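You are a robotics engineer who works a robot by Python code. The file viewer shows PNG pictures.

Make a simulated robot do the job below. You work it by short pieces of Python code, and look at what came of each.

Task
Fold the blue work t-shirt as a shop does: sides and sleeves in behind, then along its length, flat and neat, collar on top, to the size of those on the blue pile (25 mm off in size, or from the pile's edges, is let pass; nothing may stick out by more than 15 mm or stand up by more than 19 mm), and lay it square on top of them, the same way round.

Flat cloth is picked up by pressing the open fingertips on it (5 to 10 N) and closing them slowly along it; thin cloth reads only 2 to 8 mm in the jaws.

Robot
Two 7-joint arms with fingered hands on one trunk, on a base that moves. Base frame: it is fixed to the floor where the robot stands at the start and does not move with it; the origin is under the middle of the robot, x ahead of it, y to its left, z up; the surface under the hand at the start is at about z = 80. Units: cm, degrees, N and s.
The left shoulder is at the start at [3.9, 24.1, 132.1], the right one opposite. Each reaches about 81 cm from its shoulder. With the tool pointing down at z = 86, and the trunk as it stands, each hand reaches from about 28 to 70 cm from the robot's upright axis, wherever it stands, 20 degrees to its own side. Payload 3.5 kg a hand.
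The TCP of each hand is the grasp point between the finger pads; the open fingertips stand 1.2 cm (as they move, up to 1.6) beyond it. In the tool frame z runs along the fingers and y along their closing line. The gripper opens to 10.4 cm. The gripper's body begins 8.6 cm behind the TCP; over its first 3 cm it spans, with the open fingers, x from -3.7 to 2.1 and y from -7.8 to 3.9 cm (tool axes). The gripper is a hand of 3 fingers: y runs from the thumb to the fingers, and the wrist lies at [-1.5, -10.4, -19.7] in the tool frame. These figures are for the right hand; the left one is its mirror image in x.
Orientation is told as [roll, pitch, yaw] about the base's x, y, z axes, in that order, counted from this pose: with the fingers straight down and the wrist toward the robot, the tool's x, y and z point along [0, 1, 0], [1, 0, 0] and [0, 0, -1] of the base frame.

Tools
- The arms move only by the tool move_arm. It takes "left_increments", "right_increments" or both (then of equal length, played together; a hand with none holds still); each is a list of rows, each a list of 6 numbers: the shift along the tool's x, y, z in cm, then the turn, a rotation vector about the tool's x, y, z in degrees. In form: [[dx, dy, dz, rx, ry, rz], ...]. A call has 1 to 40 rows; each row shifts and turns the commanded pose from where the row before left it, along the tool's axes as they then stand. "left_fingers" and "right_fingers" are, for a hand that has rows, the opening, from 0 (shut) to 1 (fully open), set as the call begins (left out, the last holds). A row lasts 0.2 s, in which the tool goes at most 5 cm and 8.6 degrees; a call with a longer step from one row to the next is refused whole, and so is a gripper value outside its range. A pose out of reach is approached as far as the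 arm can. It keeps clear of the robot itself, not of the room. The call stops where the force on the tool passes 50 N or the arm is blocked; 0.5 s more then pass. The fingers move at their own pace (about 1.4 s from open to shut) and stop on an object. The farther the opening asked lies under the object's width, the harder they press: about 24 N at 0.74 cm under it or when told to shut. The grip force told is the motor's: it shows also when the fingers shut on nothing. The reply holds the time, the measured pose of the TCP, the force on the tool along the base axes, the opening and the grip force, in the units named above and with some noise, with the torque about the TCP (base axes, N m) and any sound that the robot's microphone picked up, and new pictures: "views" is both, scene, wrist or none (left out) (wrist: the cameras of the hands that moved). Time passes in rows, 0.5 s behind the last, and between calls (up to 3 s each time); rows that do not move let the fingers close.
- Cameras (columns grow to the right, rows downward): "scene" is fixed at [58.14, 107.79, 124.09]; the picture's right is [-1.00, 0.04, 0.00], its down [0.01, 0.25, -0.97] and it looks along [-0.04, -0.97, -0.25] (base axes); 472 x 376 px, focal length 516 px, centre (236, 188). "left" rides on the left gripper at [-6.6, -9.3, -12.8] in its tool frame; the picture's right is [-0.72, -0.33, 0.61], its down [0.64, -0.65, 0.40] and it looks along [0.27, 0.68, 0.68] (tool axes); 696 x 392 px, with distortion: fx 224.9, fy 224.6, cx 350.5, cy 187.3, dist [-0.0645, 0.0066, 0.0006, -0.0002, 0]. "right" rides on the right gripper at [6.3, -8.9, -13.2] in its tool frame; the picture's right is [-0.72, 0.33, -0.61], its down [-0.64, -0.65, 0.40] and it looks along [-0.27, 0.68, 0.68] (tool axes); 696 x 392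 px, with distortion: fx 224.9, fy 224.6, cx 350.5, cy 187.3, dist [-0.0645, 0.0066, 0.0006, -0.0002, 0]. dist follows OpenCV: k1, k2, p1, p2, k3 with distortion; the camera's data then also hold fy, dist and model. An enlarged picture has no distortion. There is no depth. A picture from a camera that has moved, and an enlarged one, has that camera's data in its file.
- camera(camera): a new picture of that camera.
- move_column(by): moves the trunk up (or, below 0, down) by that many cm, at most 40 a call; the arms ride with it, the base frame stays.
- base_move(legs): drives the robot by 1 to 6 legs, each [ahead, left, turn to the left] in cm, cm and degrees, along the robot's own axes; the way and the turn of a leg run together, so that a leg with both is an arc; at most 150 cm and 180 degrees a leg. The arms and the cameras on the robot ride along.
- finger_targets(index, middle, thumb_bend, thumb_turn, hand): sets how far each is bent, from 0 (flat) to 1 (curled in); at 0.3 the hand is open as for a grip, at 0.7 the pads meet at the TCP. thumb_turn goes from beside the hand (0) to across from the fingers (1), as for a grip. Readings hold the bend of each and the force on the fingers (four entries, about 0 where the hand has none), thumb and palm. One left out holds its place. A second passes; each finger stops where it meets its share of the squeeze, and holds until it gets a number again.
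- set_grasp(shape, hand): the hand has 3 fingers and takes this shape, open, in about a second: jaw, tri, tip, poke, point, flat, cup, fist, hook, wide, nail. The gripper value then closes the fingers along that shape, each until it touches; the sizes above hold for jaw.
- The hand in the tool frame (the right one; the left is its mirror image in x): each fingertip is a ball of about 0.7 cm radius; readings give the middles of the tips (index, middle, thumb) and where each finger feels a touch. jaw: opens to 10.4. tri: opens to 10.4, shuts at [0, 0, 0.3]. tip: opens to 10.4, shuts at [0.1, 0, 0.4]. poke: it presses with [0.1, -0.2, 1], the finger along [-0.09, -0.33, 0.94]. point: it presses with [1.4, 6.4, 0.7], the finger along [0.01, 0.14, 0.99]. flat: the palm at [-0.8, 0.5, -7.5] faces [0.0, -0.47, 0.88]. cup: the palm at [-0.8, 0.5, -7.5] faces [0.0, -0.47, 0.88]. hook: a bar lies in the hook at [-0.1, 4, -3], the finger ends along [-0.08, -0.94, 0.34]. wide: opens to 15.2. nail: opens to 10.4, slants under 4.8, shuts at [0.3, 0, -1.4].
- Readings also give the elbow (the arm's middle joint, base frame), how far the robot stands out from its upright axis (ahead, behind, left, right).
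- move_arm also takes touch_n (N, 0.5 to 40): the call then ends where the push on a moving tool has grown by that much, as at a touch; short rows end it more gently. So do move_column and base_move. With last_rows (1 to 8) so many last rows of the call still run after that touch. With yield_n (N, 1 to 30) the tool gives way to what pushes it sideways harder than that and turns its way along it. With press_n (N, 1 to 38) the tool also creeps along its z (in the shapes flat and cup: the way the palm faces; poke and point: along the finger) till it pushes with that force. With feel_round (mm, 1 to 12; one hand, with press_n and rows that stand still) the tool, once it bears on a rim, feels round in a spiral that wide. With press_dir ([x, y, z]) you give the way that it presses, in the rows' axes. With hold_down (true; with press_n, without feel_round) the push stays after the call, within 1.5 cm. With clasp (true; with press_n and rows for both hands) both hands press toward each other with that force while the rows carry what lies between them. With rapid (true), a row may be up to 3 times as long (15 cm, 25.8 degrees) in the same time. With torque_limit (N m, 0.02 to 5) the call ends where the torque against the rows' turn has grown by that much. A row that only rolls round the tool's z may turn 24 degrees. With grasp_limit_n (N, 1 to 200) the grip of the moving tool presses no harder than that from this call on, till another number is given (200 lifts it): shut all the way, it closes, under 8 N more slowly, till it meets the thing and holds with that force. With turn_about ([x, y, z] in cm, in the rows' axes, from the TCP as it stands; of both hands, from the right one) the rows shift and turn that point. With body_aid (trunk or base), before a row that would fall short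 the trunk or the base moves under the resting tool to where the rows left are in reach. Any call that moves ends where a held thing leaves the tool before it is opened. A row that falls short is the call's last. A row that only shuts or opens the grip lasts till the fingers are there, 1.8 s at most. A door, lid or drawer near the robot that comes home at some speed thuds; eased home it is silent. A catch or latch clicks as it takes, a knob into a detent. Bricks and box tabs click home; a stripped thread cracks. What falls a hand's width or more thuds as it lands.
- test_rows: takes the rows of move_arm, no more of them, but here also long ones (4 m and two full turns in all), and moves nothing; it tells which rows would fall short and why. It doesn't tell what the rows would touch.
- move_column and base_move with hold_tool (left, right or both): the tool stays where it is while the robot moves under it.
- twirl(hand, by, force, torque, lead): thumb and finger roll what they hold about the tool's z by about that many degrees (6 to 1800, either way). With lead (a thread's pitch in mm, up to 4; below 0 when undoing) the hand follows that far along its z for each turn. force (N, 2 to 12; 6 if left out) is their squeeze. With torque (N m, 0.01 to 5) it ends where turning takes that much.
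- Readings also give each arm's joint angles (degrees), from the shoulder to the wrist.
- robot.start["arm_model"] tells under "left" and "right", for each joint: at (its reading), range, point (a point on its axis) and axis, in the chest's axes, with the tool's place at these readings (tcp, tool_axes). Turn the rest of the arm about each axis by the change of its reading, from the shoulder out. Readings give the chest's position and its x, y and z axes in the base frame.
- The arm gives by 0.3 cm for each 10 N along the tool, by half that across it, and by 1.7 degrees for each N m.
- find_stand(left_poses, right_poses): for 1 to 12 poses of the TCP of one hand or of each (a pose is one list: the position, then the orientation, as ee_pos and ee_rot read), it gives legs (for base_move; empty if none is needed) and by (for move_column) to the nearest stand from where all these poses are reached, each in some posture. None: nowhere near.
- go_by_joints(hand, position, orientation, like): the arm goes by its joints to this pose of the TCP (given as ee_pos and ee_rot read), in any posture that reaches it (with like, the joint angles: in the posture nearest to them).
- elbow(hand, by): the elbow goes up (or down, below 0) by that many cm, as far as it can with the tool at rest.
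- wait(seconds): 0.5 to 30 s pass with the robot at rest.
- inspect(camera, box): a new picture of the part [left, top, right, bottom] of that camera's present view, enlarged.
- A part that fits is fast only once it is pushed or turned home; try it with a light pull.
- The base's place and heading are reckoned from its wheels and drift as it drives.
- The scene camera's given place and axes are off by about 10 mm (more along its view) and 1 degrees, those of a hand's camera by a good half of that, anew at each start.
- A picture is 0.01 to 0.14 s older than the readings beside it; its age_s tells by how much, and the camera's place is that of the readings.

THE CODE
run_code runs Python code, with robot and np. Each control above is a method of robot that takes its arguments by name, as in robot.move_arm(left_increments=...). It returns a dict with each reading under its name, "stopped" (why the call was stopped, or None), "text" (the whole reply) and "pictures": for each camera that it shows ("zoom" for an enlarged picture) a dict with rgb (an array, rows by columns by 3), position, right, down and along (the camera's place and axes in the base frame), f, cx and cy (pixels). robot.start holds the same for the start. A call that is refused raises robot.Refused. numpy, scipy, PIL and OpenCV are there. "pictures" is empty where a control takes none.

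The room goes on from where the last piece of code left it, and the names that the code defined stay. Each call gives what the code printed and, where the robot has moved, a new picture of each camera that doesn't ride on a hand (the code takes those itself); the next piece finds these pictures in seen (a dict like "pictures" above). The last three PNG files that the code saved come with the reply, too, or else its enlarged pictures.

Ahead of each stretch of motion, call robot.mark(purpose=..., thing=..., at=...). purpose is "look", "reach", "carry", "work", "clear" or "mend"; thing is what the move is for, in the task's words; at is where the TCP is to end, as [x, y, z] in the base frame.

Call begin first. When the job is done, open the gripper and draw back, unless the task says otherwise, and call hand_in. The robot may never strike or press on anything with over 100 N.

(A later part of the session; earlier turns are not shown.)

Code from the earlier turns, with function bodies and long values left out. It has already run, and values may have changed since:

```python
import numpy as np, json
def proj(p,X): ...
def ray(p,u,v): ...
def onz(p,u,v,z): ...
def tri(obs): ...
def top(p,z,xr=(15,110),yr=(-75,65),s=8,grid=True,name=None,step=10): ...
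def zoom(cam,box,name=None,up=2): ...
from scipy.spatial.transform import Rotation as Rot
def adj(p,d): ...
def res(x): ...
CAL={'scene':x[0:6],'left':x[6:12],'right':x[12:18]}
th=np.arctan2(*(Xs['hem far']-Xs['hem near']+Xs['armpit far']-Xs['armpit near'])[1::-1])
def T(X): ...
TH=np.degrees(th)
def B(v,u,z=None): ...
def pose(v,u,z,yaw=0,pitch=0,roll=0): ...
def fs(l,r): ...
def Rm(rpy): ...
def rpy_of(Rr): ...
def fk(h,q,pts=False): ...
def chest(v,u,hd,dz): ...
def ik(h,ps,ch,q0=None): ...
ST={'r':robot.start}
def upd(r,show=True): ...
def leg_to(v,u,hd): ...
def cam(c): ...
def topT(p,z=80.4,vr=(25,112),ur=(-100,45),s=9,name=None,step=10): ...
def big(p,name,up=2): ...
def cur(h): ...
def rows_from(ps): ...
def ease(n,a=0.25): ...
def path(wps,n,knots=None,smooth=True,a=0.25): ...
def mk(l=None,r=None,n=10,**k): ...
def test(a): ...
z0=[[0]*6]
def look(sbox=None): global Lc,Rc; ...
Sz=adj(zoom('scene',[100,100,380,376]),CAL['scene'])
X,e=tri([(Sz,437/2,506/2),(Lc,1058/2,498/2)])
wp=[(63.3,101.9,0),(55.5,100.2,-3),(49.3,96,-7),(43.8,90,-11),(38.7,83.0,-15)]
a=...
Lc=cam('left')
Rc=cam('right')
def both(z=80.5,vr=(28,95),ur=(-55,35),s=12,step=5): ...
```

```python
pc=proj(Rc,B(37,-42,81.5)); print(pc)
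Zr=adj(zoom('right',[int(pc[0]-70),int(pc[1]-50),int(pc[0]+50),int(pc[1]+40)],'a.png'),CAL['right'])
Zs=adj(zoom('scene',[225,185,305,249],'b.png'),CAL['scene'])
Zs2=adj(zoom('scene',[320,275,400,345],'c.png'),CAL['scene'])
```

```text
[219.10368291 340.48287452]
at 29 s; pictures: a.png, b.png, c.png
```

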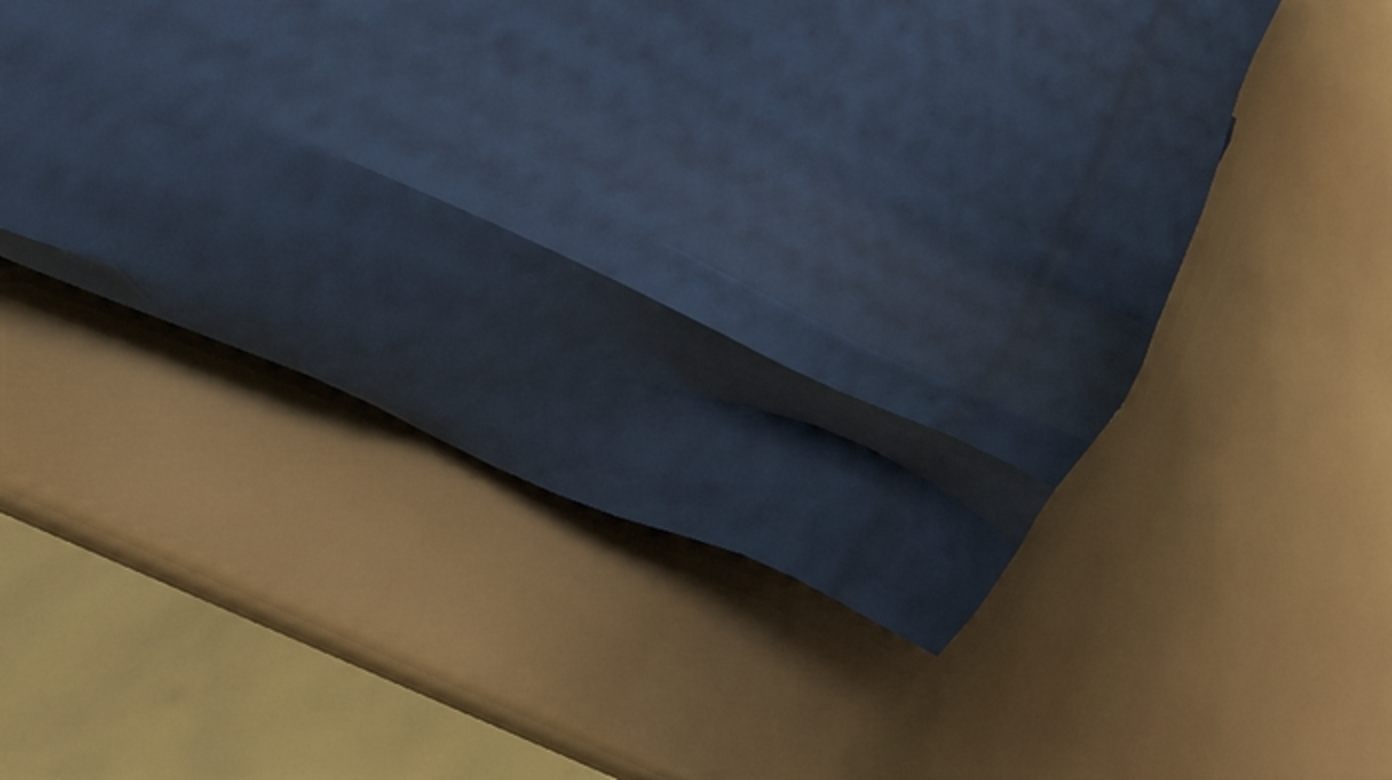

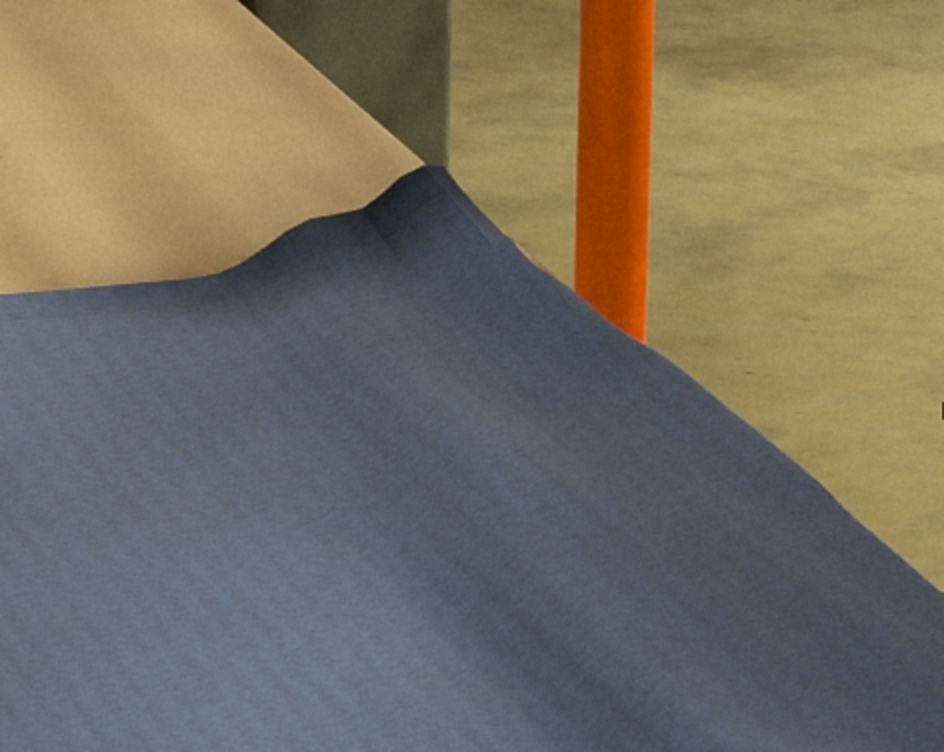

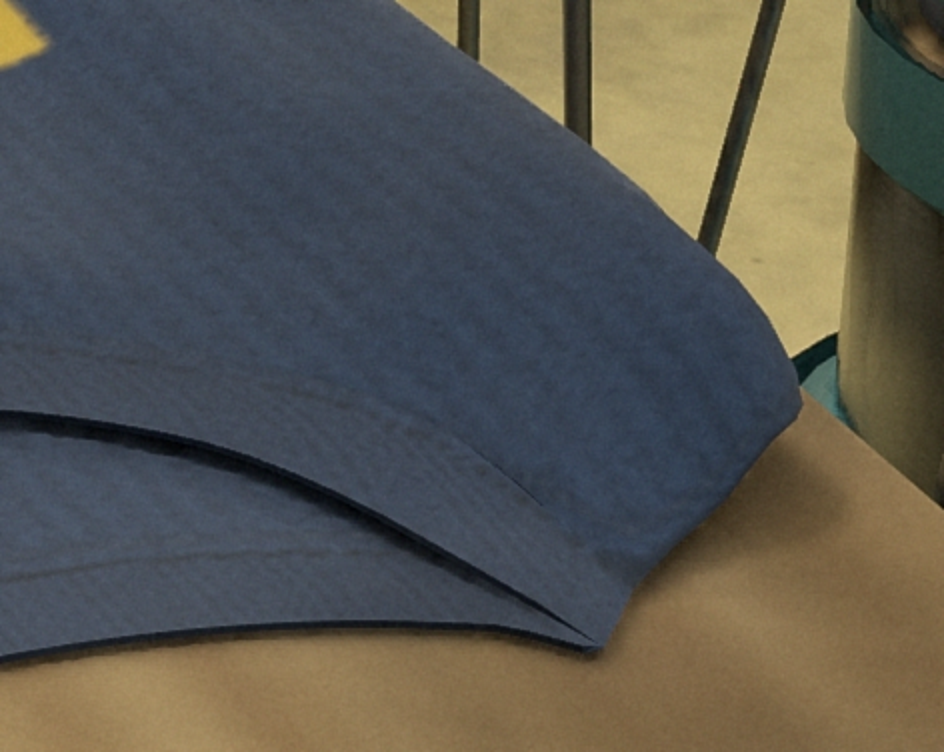

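```python
for o in [[(Zs,440/2,167/2),(Zr,1057/2,487/2)],[(Zs,365/2,208/2),(Zr,1120/2,408/2)],[(Zs,310/2,219/2),(Zr,1147/2,358/2)]]:
    X,e=tri(o);print(T(X).round(1),e)
print('scene rays at u=-45.4')
def onu(p,a,b,u):
    d=ray(p,a,b); n=np.array([-np.sin(th),np.cos(th),0]); t=(u-p['position']@n)/(d@n); return T(p['position']+t*d)
for a_,b_ in [(0,294),(220,273),(310,219),(365,208),(435,166)]: print(onu(Zs,a_/2,b_/2,-45.4).round(1))
print(onu(Zs2,801/2,405/2,21.7).round(1),onu(Zs2,598/2,652/2,25).round(1))
```

```text
[ 37.2 -44.6  83.3] [[0.8, 0.1], [1.2, -1.3]]
[ 38.6 -45.4  82. ] [[6.5, 1.9], [12.0, -11.3]]
[ 39.5 -45.7  81.6] [[13.3, 4.2], [23.4, -21.6]]
scene rays at u=-45.4
[ 48.1 -45.4  80.7]
[ 42.6 -45.4  80.8]
[ 40.3 -45.4  82. ]
[ 38.9 -45.4  82.1]
[ 37.1 -45.4  83.1]
[36.4 21.7 82. ] [41.6 25.  80.4]
at 29 s; pictures: none, as the robot has not moved
```

```python
def chest(v,u,hd,dz):
    Rz=Rot.from_euler('z',TH+hd,degrees=True).as_matrix()
    tilt=3.05-0.315*min(dz,0) if dz>-20 else 9.35
    return B(v,u,0)+Rz@np.array([2.04-0.11*min(dz,0),-0.07,132.25+dz]), Rz@Rot.from_euler('y',tilt,degrees=True).as_matrix()
seq=[(64.1,81.3,0),(50,97,0),(38,104.5,0),(38,104.5,-10),(36,104.5,0),(62,82.5,10),(62,82.5,20)]
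for v0,dz in [(4.4,-6),(4.4,0),(0,-6),(1,-10),(-2,-12),(0,-15)]:
    ch=chest(v0,-12.5,0,dz); q=ST['r']['left_joint angles']; o=[]
    for v,z,pt in seq:
        q,e=ik('left',pose(v,17.8,z,pitch=pt),ch,q); o.append((float(round(e,1)),int(q[3]),int(q[5])))
    print(v0,dz,o)
wp=[(64,84,0),(55,94,0),(45,102,0),(38,104.5,0)]
a=mk([pose(v,17.8,z,pitch=p) for v,z,p in wp],[pose(v,-42.5,z,pitch=p) for v,z,p in wp],n=24,a=0.15); test(a)
```

```text
4.4 -6 [(0.0, 66, -57), (0.0, 122, -97), (3.1, 142, -69), (5.4, 142, -48), (4.6, 142, -63), (0.0, 66, -54), (0.0, 51, -62)]
4.4 0 [(0.0, 47, -42), (0.0, 116, -85), (1.6, 142, -84), (3.3, 142, -64), (3.1, 142, -58), (0.0, 48, -48), (0.0, 21, -52)]
0 -6 [(0.0, 46, -49), (0.0, 112, -95), (0.0, 142, -113), (2.1, 142, -83), (1.3, 142, -76), (0.0, 45, -55), (0.5, 11, -55)]
1 -10 [(0.0, 62, -61), (0.0, 118, -103), (0.8, 142, -113), (3.4, 142, -74), (2.3, 142, -77), (0.0, 61, -61), (0.0, 42, -67)]
-2 -12 [(0.0, 53, -59), (0.0, 112, -104), (0.0, 138, -113), (1.2, 142, -84), (0.0, 142, -94), (0.0, 50, -64), (0.0, 17, -64)]
0 -15 [(0.0, 68, -69), (0.0, 118, -111), (0.0, 142, -113), (2.5, 142, -79), (1.1, 142, -88), (0.0, 65, -67), (0.0, 48, -73)]
left hand would fall short: row 22, 23, 24 (row 22: joint 4 at its end (1 is at the shoulder); short by 1.6 cm and 0.0 degrees; the last pose is in reach with the trunk moved by 10.0 cm; with body_aid the robot looks for a place from which the rows are in reach)
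right hand would fall short: row 22, 23, 24 (row 22: joint 4 at its end (1 is at the shoulder); short by 1.7 cm and 0.0 degrees; the last pose is in reach with the trunk moved by 10.0 cm; with body_aid the robot looks for a place from which the rows are in reach)
left fingertips at the last pose, as now bent (base frame): [[35.8, 26.3, 104.0], [35.4, 27.9, 104.0], [29.9, 25.5, 104.1]]
right fingertips at the last pose, as now bent (base frame): [[49.5, -31.2, 104.1], [49.9, -32.9, 104.1], [43.9, -33.2, 104.2]]
at 29 s; pictures: scene
```

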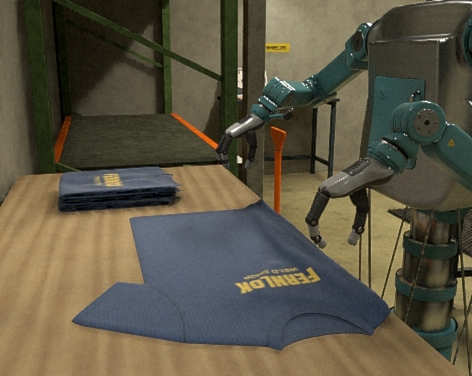

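```python
robot.mark(purpose='reach',thing='blue work t-shirt, far side fold line at shoulder and hem',at=B(64.1,17.8,81.3).tolist())
a=mk([pose(58,17.8,89),pose(64.1,17.8,82.6)],[pose(58,-42.4,89),pose(64.0,-42.4,82.6)],n=11)
r=upd(robot.move_arm(**a,left_fingers=0.45,right_fingers=0.45))
dn=[[0,0,0.4,0,0,0]]*5
r=upd(robot.move_arm(left_increments=dn,right_increments=dn,touch_n=3))
print(r['left_fingertips'],r['right_fingertips'])
look([100,150,420,376]);
```

```text
t 31.4 stopped None base [7.22, -11.12, 13.4] [  4.4 -12.5] chest z 126.26
left [64.14 17.76 82.66] rpy [-0.1 -0.2 -0.2] F [-0.1, -0.1, 0.2] w 4.7 gf 0.0 ff [0.1, 0.0, 0.1, 0.0, 0.0, 0.1] q [33.4, 16.1, -8.2, 69.6, 16.9, -59.5, 2.1]
right [ 63.92 -42.36  82.67] rpy [0.3 0.  0. ] F [-0.1, 0.1, 0.2] w 4.55 gf 0.1 ff [0.1, 0.1, 0.0, 0.0, 0.0, 0.0] q [40.6, 31.3, -37.8, 70.3, 30.2, -52.6, 23.4]
t 32.9 stopped stopped in row 5 (right hand): the force on the tool changed by as much as was asked; the commanded pose now lies on the row's line, as far along as the tool got base [7.22, -11.12, 13.4] [  4.4 -12.5] chest z 126.25
left [64.14 17.76 81.36] rpy [-0.1 -0.3 -0.1] F [0.6, 0.1, 1.0] w 4.74 gf 0.2 ff [0.0, 0.0, 0.0, 0.1, 0.1, 0.0] q [33.4, 15.7, -8.4, 67.0, 16.9, -56.8, 1.6]
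right [ 63.96 -42.42  81.4 ] rpy [ 0.2 -0.1 -0.1] F [0.7, -0.3, 0.9] w 4.62 gf 0.0 ff [0.1, 0.0, 0.1, 0.0, 0.0, 0.0] q [40.3, 30.3, -38.0, 67.6, 29.7, -50.3, 22.7]
[[-0.56, 3.06, 0.31], [1.09, 3.04, 0.41], [-0.01, -3.08, 0.26]] [[0.62, 2.96, 0.4], [-1.07, 3.01, 0.42], [-0.02, -3.17, 0.21]]
at 33 s; pictures: scene, a.png, b.png, c.png
```

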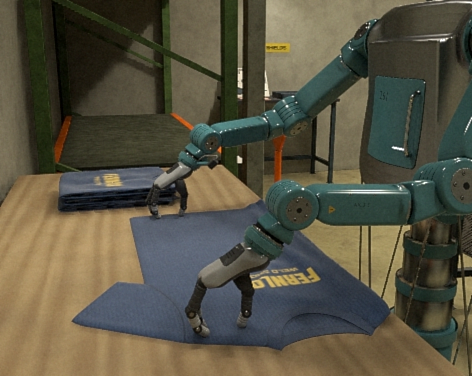

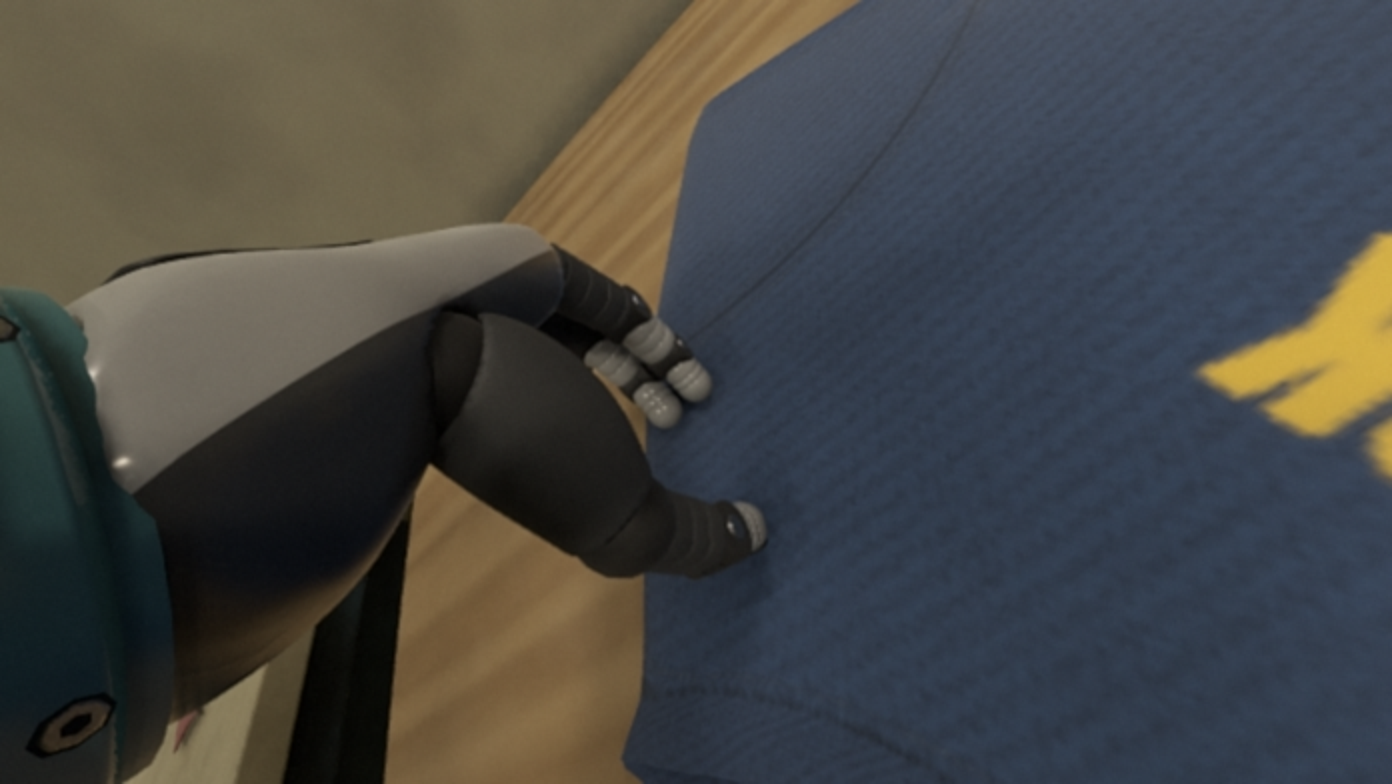

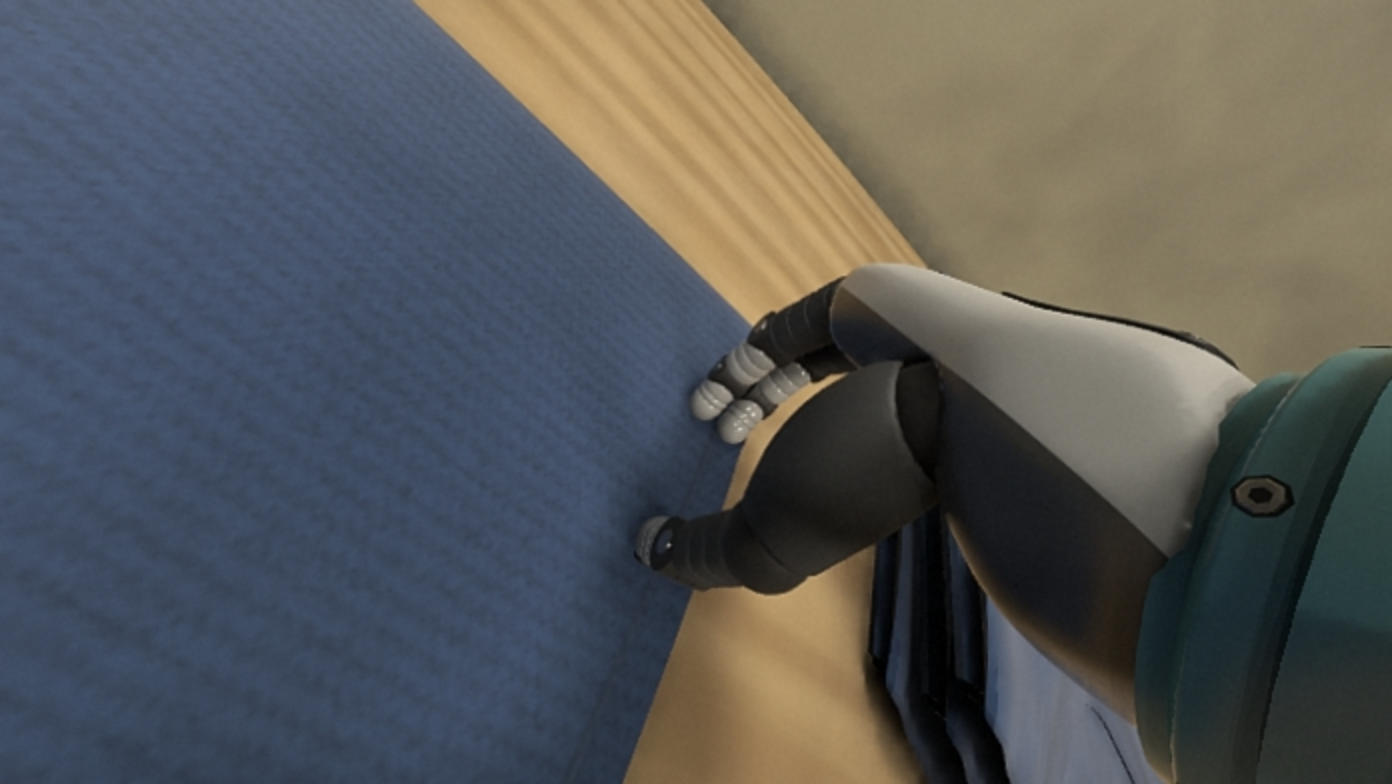

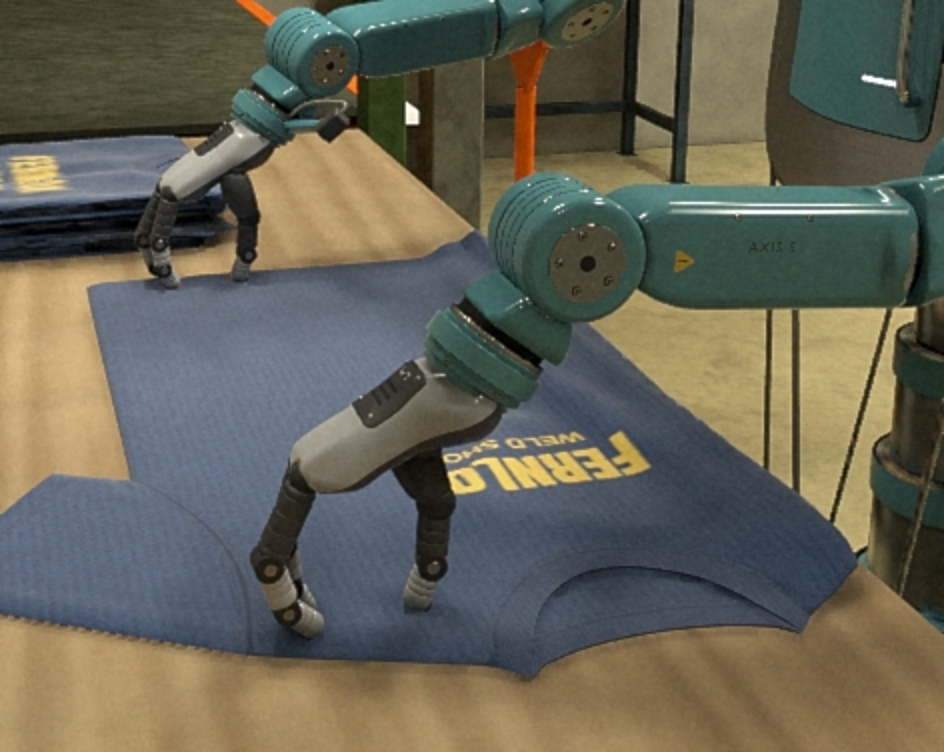

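```python
robot.mark(purpose='work',thing='blue work t-shirt, pinch the far fold line',at=B(62.7,17.8,81.3).tolist())
r=upd(robot.move_arm(left_increments=z0*3,right_increments=z0*3,press_n=7),False)
rw=[[0,-0.17,0,0,0,0]]*8+z0*3
r=upd(robot.move_arm(left_increments=rw,right_increments=rw,press_n=7,left_fingers=0,right_fingers=0,grasp_limit_n=7))
r=upd(robot.move_arm(left_increments=z0*2,right_increments=z0*2,left_fingers=0,right_fingers=0,grasp_limit_n=20))
print(r['left_fingertips'],r['right_fingertips'])
look([100,150,420,376]);
```

```text
t 36.8 stopped None base [7.22, -11.12, 13.4] [  4.4 -12.5] chest z 126.26
left [62.89 17.8  81.4 ] rpy [-0.1 -0.5 -0.1] F [1.0, -0.6, 7.8] w 0.0 gf 7.3 ff [0.0, 0.0, 0.0, 0.0, 0.1, 0.0] q [30.5, 16.3, -7.9, 71.3, 16.8, -58.0, 2.4]
right [ 62.67 -42.38  81.37] rpy [ 0.3 -0.2  0. ] F [-0.6, 0.3, 6.0] w 0.0 gf 6.7 ff [0.0, 0.0, 0.1, 0.0, 0.1, 0.1] q [37.8, 31.9, -37.4, 71.8, 28.8, -51.2, 24.6]
t 37.6 stopped None base [7.22, -11.12, 13.4] [  4.4 -12.5] chest z 126.26
left [62.88 17.79 81.38] rpy [-0.1 -0.4 -0.1] F [0.6, -0.8, 7.5] w 0.0 gf 19.7 ff [0.0, 0.1, 0.0, 0.0, 0.1, 0.0] q [30.5, 16.3, -7.9, 71.2, 16.9, -58.0, 2.4]
right [ 62.68 -42.42  81.38] rpy [ 0.3 -0.2 -0.1] F [0.1, -0.4, 5.6] w 0.0 gf 19.5 ff [0.0, 0.0, 0.0, 0.0, 0.1, 0.0] q [37.8, 31.9, -37.4, 71.8, 28.8, -51.2, 24.6]
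[[-0.61, 0.3, 0.39], [1.09, 0.38, 0.4], [0.1, -1.18, 0.35]] [[0.61, 0.27, 0.39], [-0.88, 0.39, 0.4], [0.12, -1.05, 0.44]]
at 39 s; pictures: scene, a.png, b.png, c.png
```

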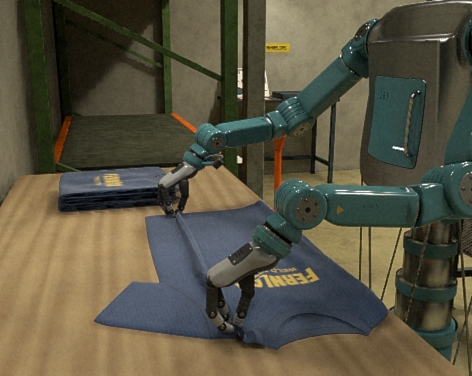

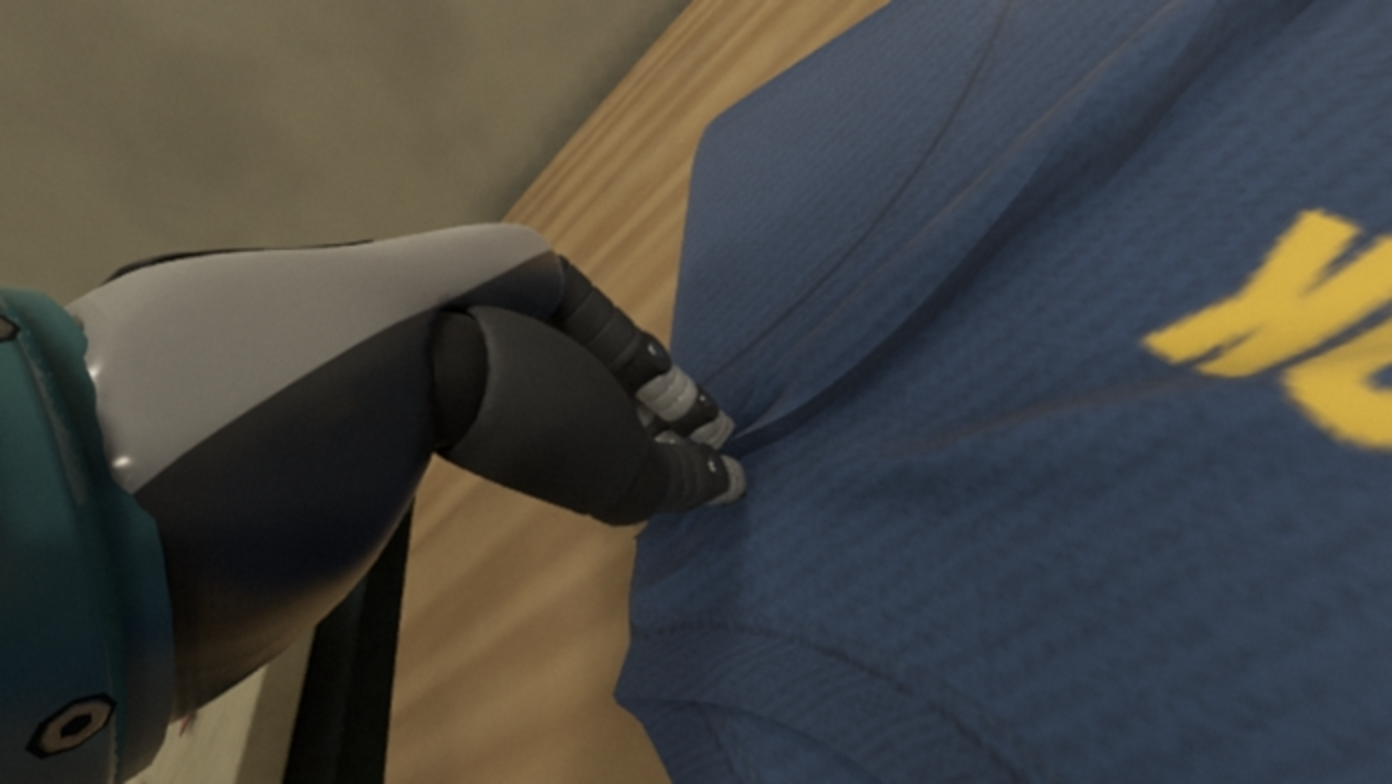

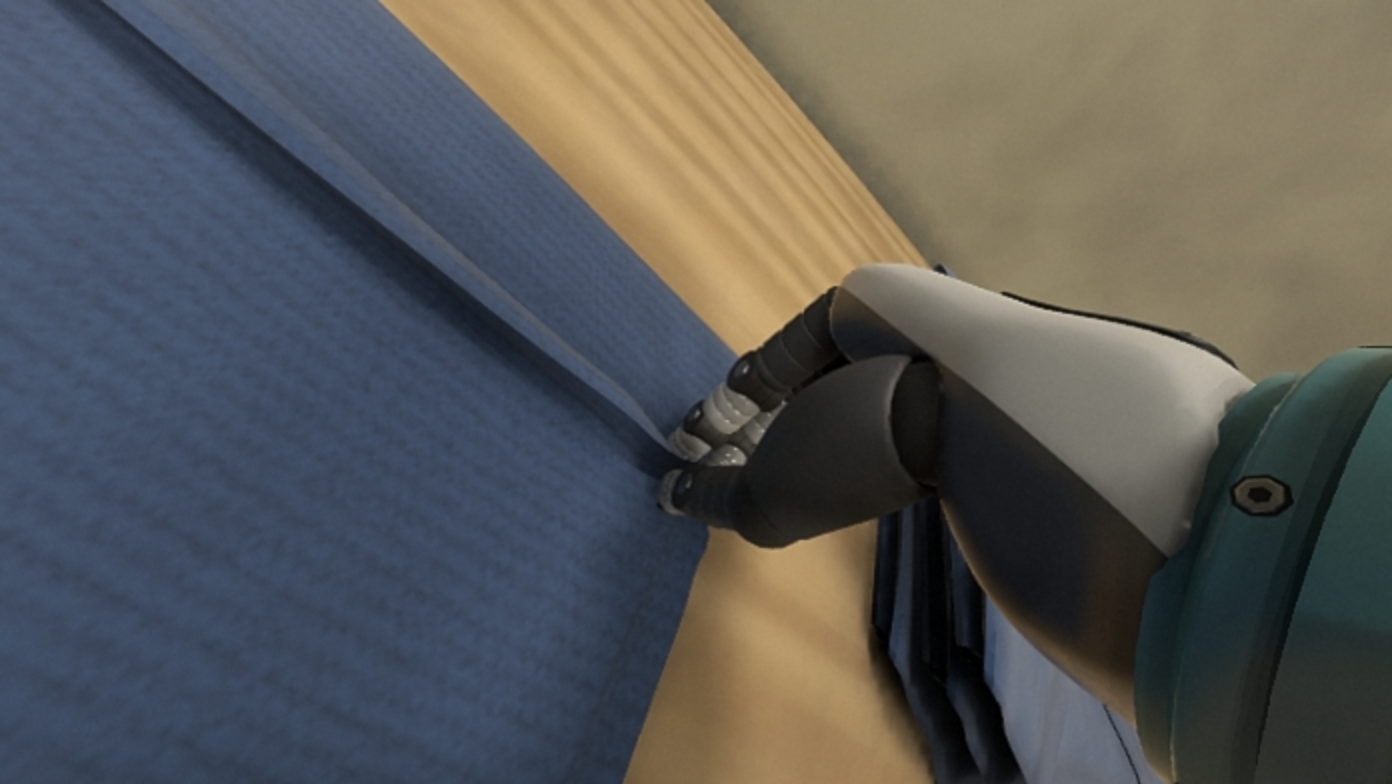

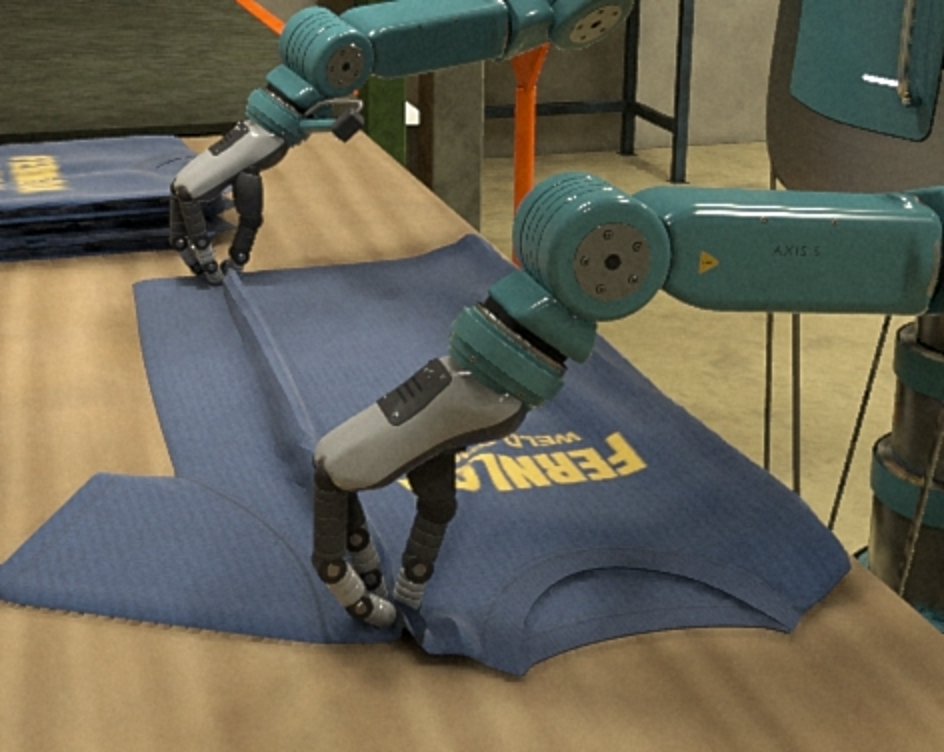

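```python
robot.mark(purpose='work',thing='blue work t-shirt, fold the far side and sleeve in behind',at=B(62.5,18,82.5).tolist())
a=mk([pose(56,18.1,89.5)],[pose(56,-42.7,89.5)],n=7)
r=upd(robot.move_arm(**a))
look([100,130,420,376]);
```

```text
t 40.9 stopped None base [7.22, -11.12, 13.4] [  4.4 -12.5] chest z 126.26
left [55.89 18.05 89.13] rpy [ 0.1  0.  -0.2] F [0.6, -0.7, -0.7] w 0.0 gf 20.2 ff [0.1, 0.1, 0.0, 0.1, 0.1, 0.0] q [19.6, 21.7, -3.7, 102.4, 18.9, -78.0, 8.0]
right [ 55.92 -42.68  89.09] rpy [-0.2  0.1 -0.1] F [0.2, 0.1, -0.2] w 0.0 gf 20.4 ff [0.0, 0.1, 0.1, 0.1, 0.0, 0.1] q [29.2, 44.6, -32.0, 102.4, 30.2, -67.3, 34.2]
at 41 s; pictures: scene, a.png, b.png, c.png
```

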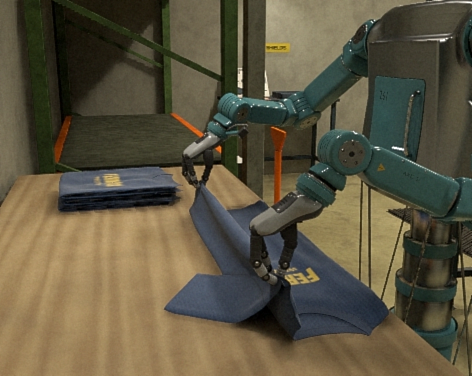

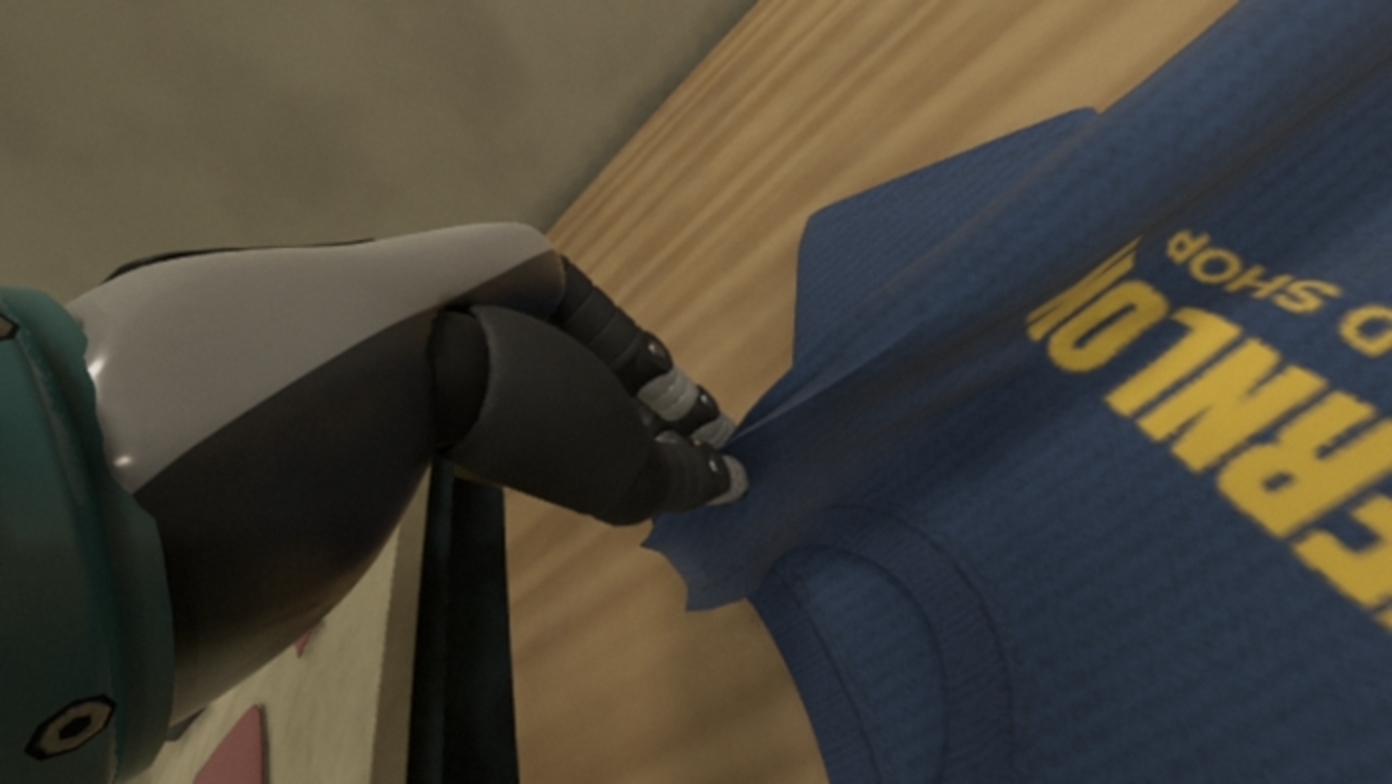

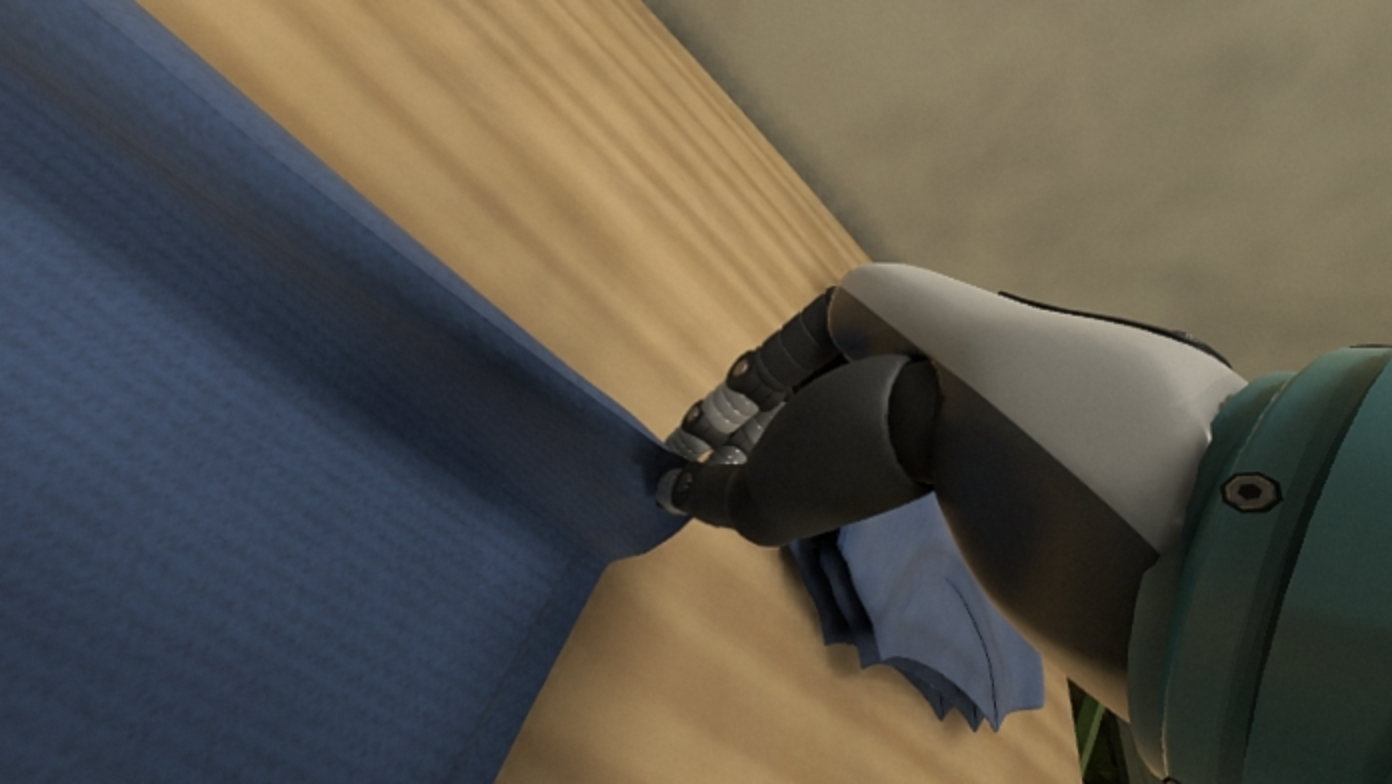

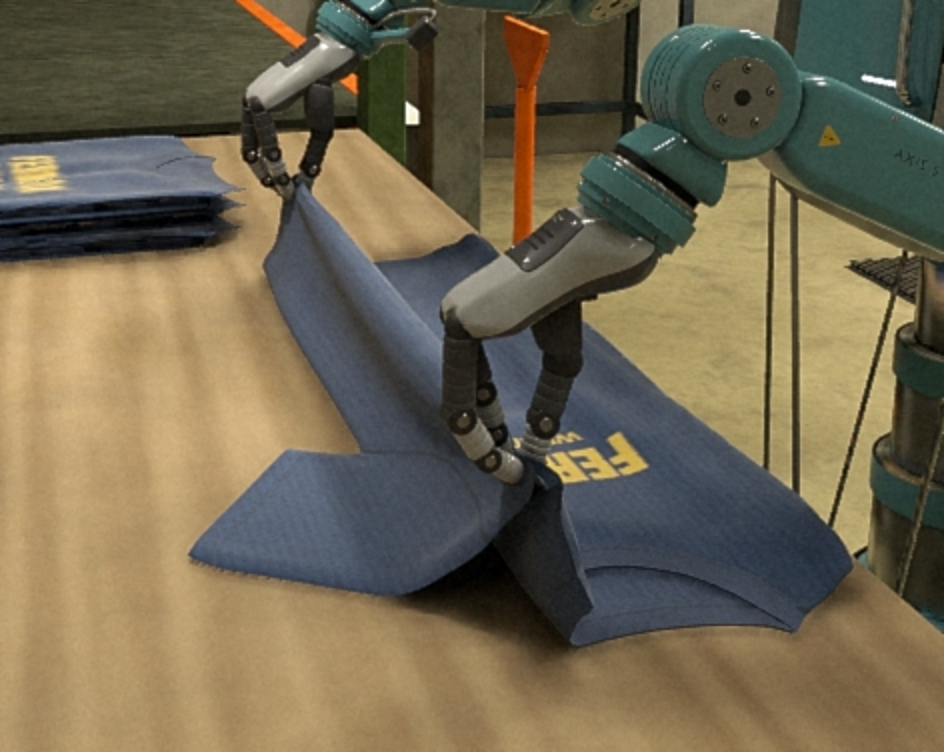

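```python
wp=[(52.3,98.3,0),(47,103,0),(42,105.3,0)]
a=mk([pose(v,18.2,z,pitch=p) for v,z,p in wp],[pose(v,-42.8,z,pitch=p) for v,z,p in wp],n=15)
test(a)
r=upd(robot.move_arm(**a))
Sz=look([200,110,440,376]);
```

```text
every row is in reach
left fingertips at the last pose, as now bent (base frame): [[37.2, 27.0, 104.9], [36.8, 28.6, 104.9], [35.6, 27.2, 104.9]]
right fingertips at the last pose, as now bent (base frame): [[51.0, -31.1, 104.9], [51.5, -32.8, 104.9], [49.8, -32.1, 104.9]]
t 44.7 stopped None base [7.22, -11.12, 13.4] [  4.4 -12.5] chest z 126.21
left [ 42.08  18.12 105.28] rpy [ 0.1  0.  -0.2] F [0.9, -1.0, -0.8] w 0.0 gf 20.3 ff [0.0, 0.0, 0.0, 0.0, 0.0, 0.0] q [16.3, 43.8, 5.8, 143.2, 44.1, -107.5, 32.3]
right [ 42.03 -42.76 105.31] rpy [-0.1  0.1 -0.1] F [-0.6, 0.9, -0.8] w 0.0 gf 20.0 ff [0.0, 0.0, 0.0, 0.0, 0.1, 0.0] q [20.3, 69.5, -10.1, 143.6, 52.5, -87.5, 52.2]
at 46 s; pictures: scene, a.png, b.png, c.png
```

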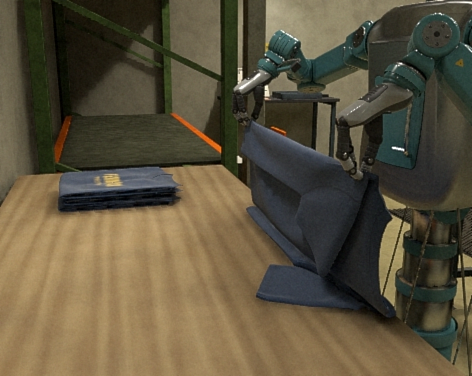

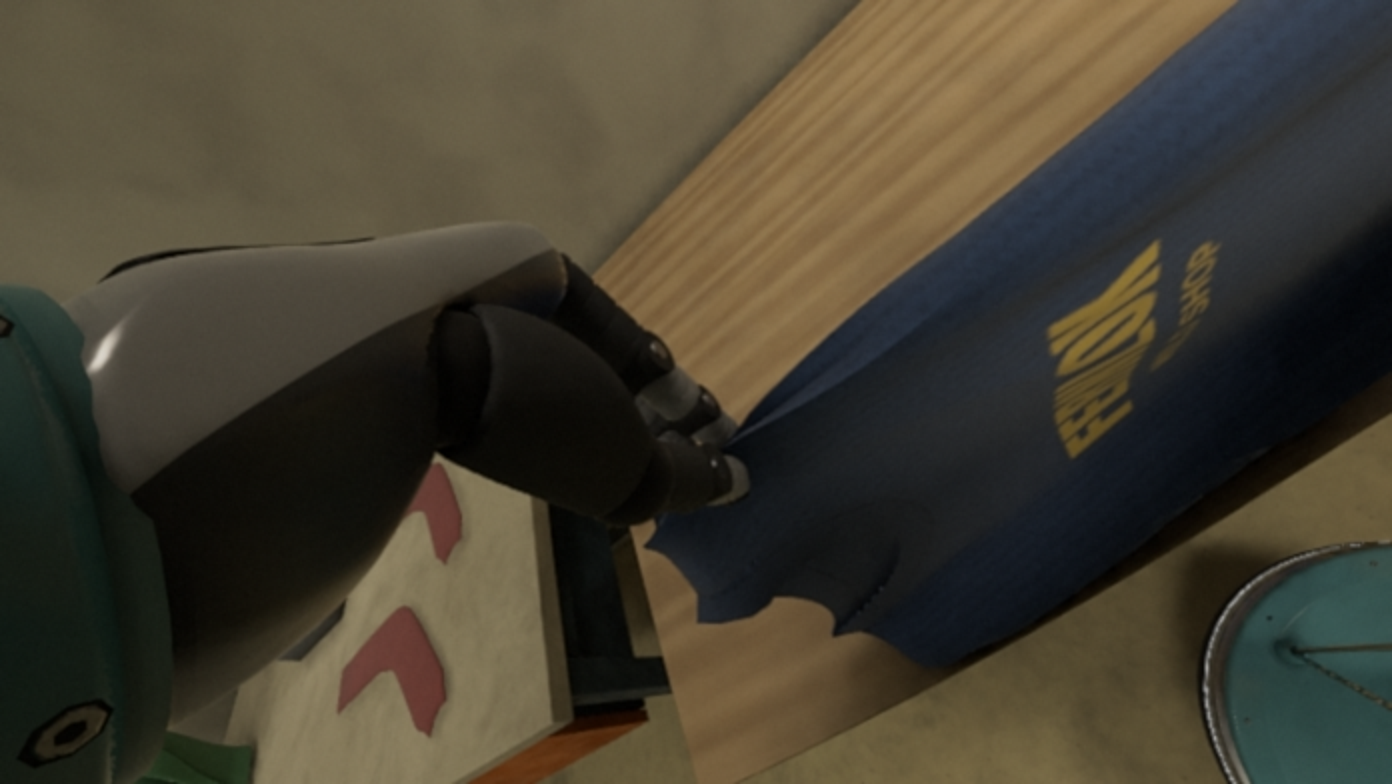

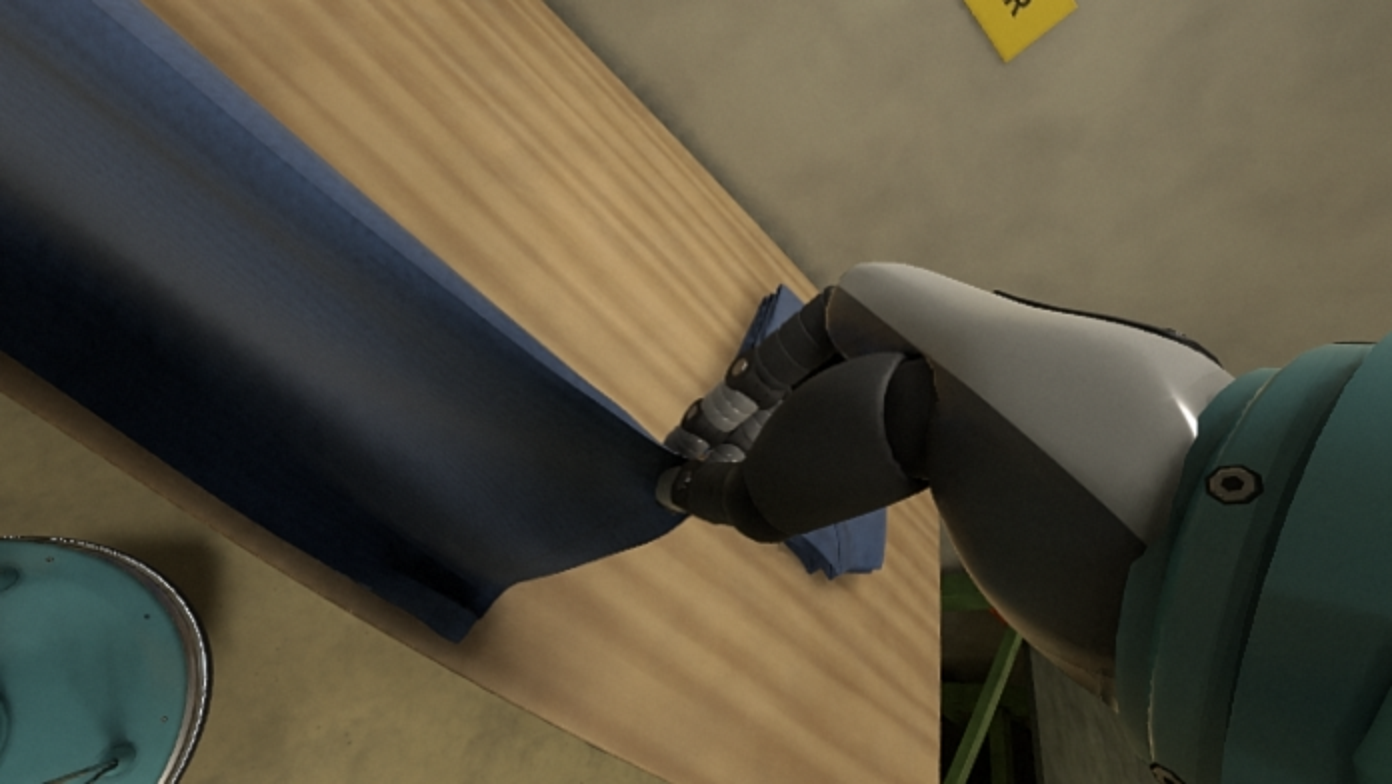

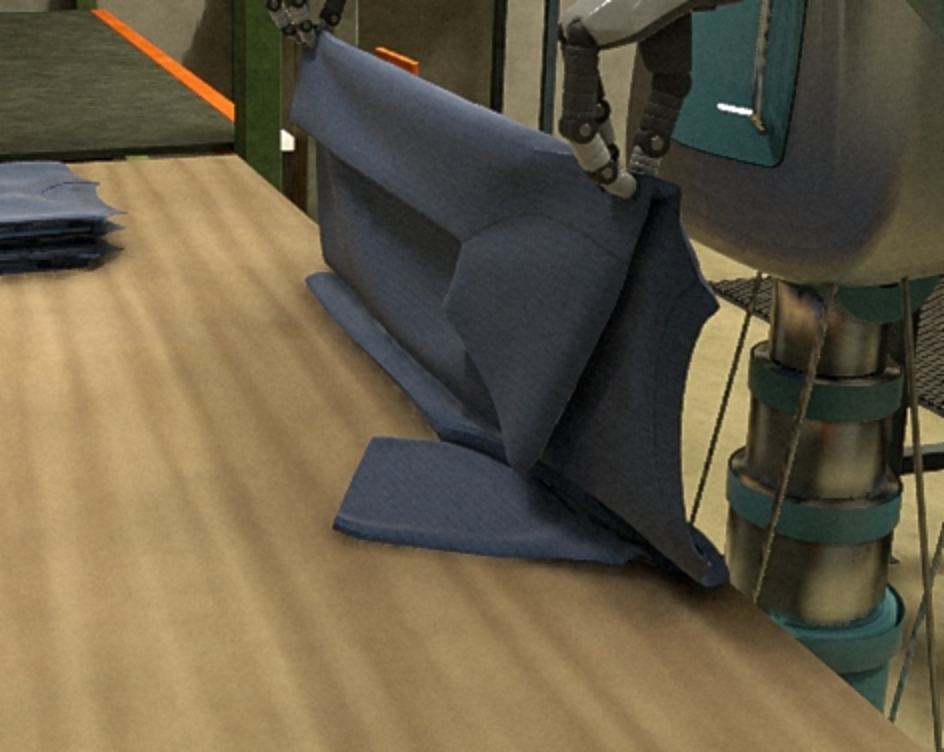

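```python
Za=adj(zoom('scene',[245,250,345,330],'a.png'),CAL['scene'])
Zb=adj(zoom('scene',[235,190,325,270],'b.png'),CAL['scene'])
Zc=adj(zoom('scene',[200,110,440,376]),CAL['scene'])
topT(Zc,80.6,(28,75),(-55,35),12,'c.png',5)
print(onu(Zc,522/2,470/2,7.5).round(1))
for a_,b_ in [(333,525),(372,438),(440,438),(306,281),(630,563),(720,585)]: print(T(onz(Zc,a_/2,b_/2,80.7)).round(1))
```

```text
[42.2  7.5 83.1]
[55.5  7.5 80.7]
[48.4 -5.3 80.7]
[43.5 -4.  80.7]
[ 42.  -44.4  80.7]
[39.2 17.1 80.7]
[35.3 20.9 80.7]
at 46 s; pictures: a.png, b.png, c.png
```

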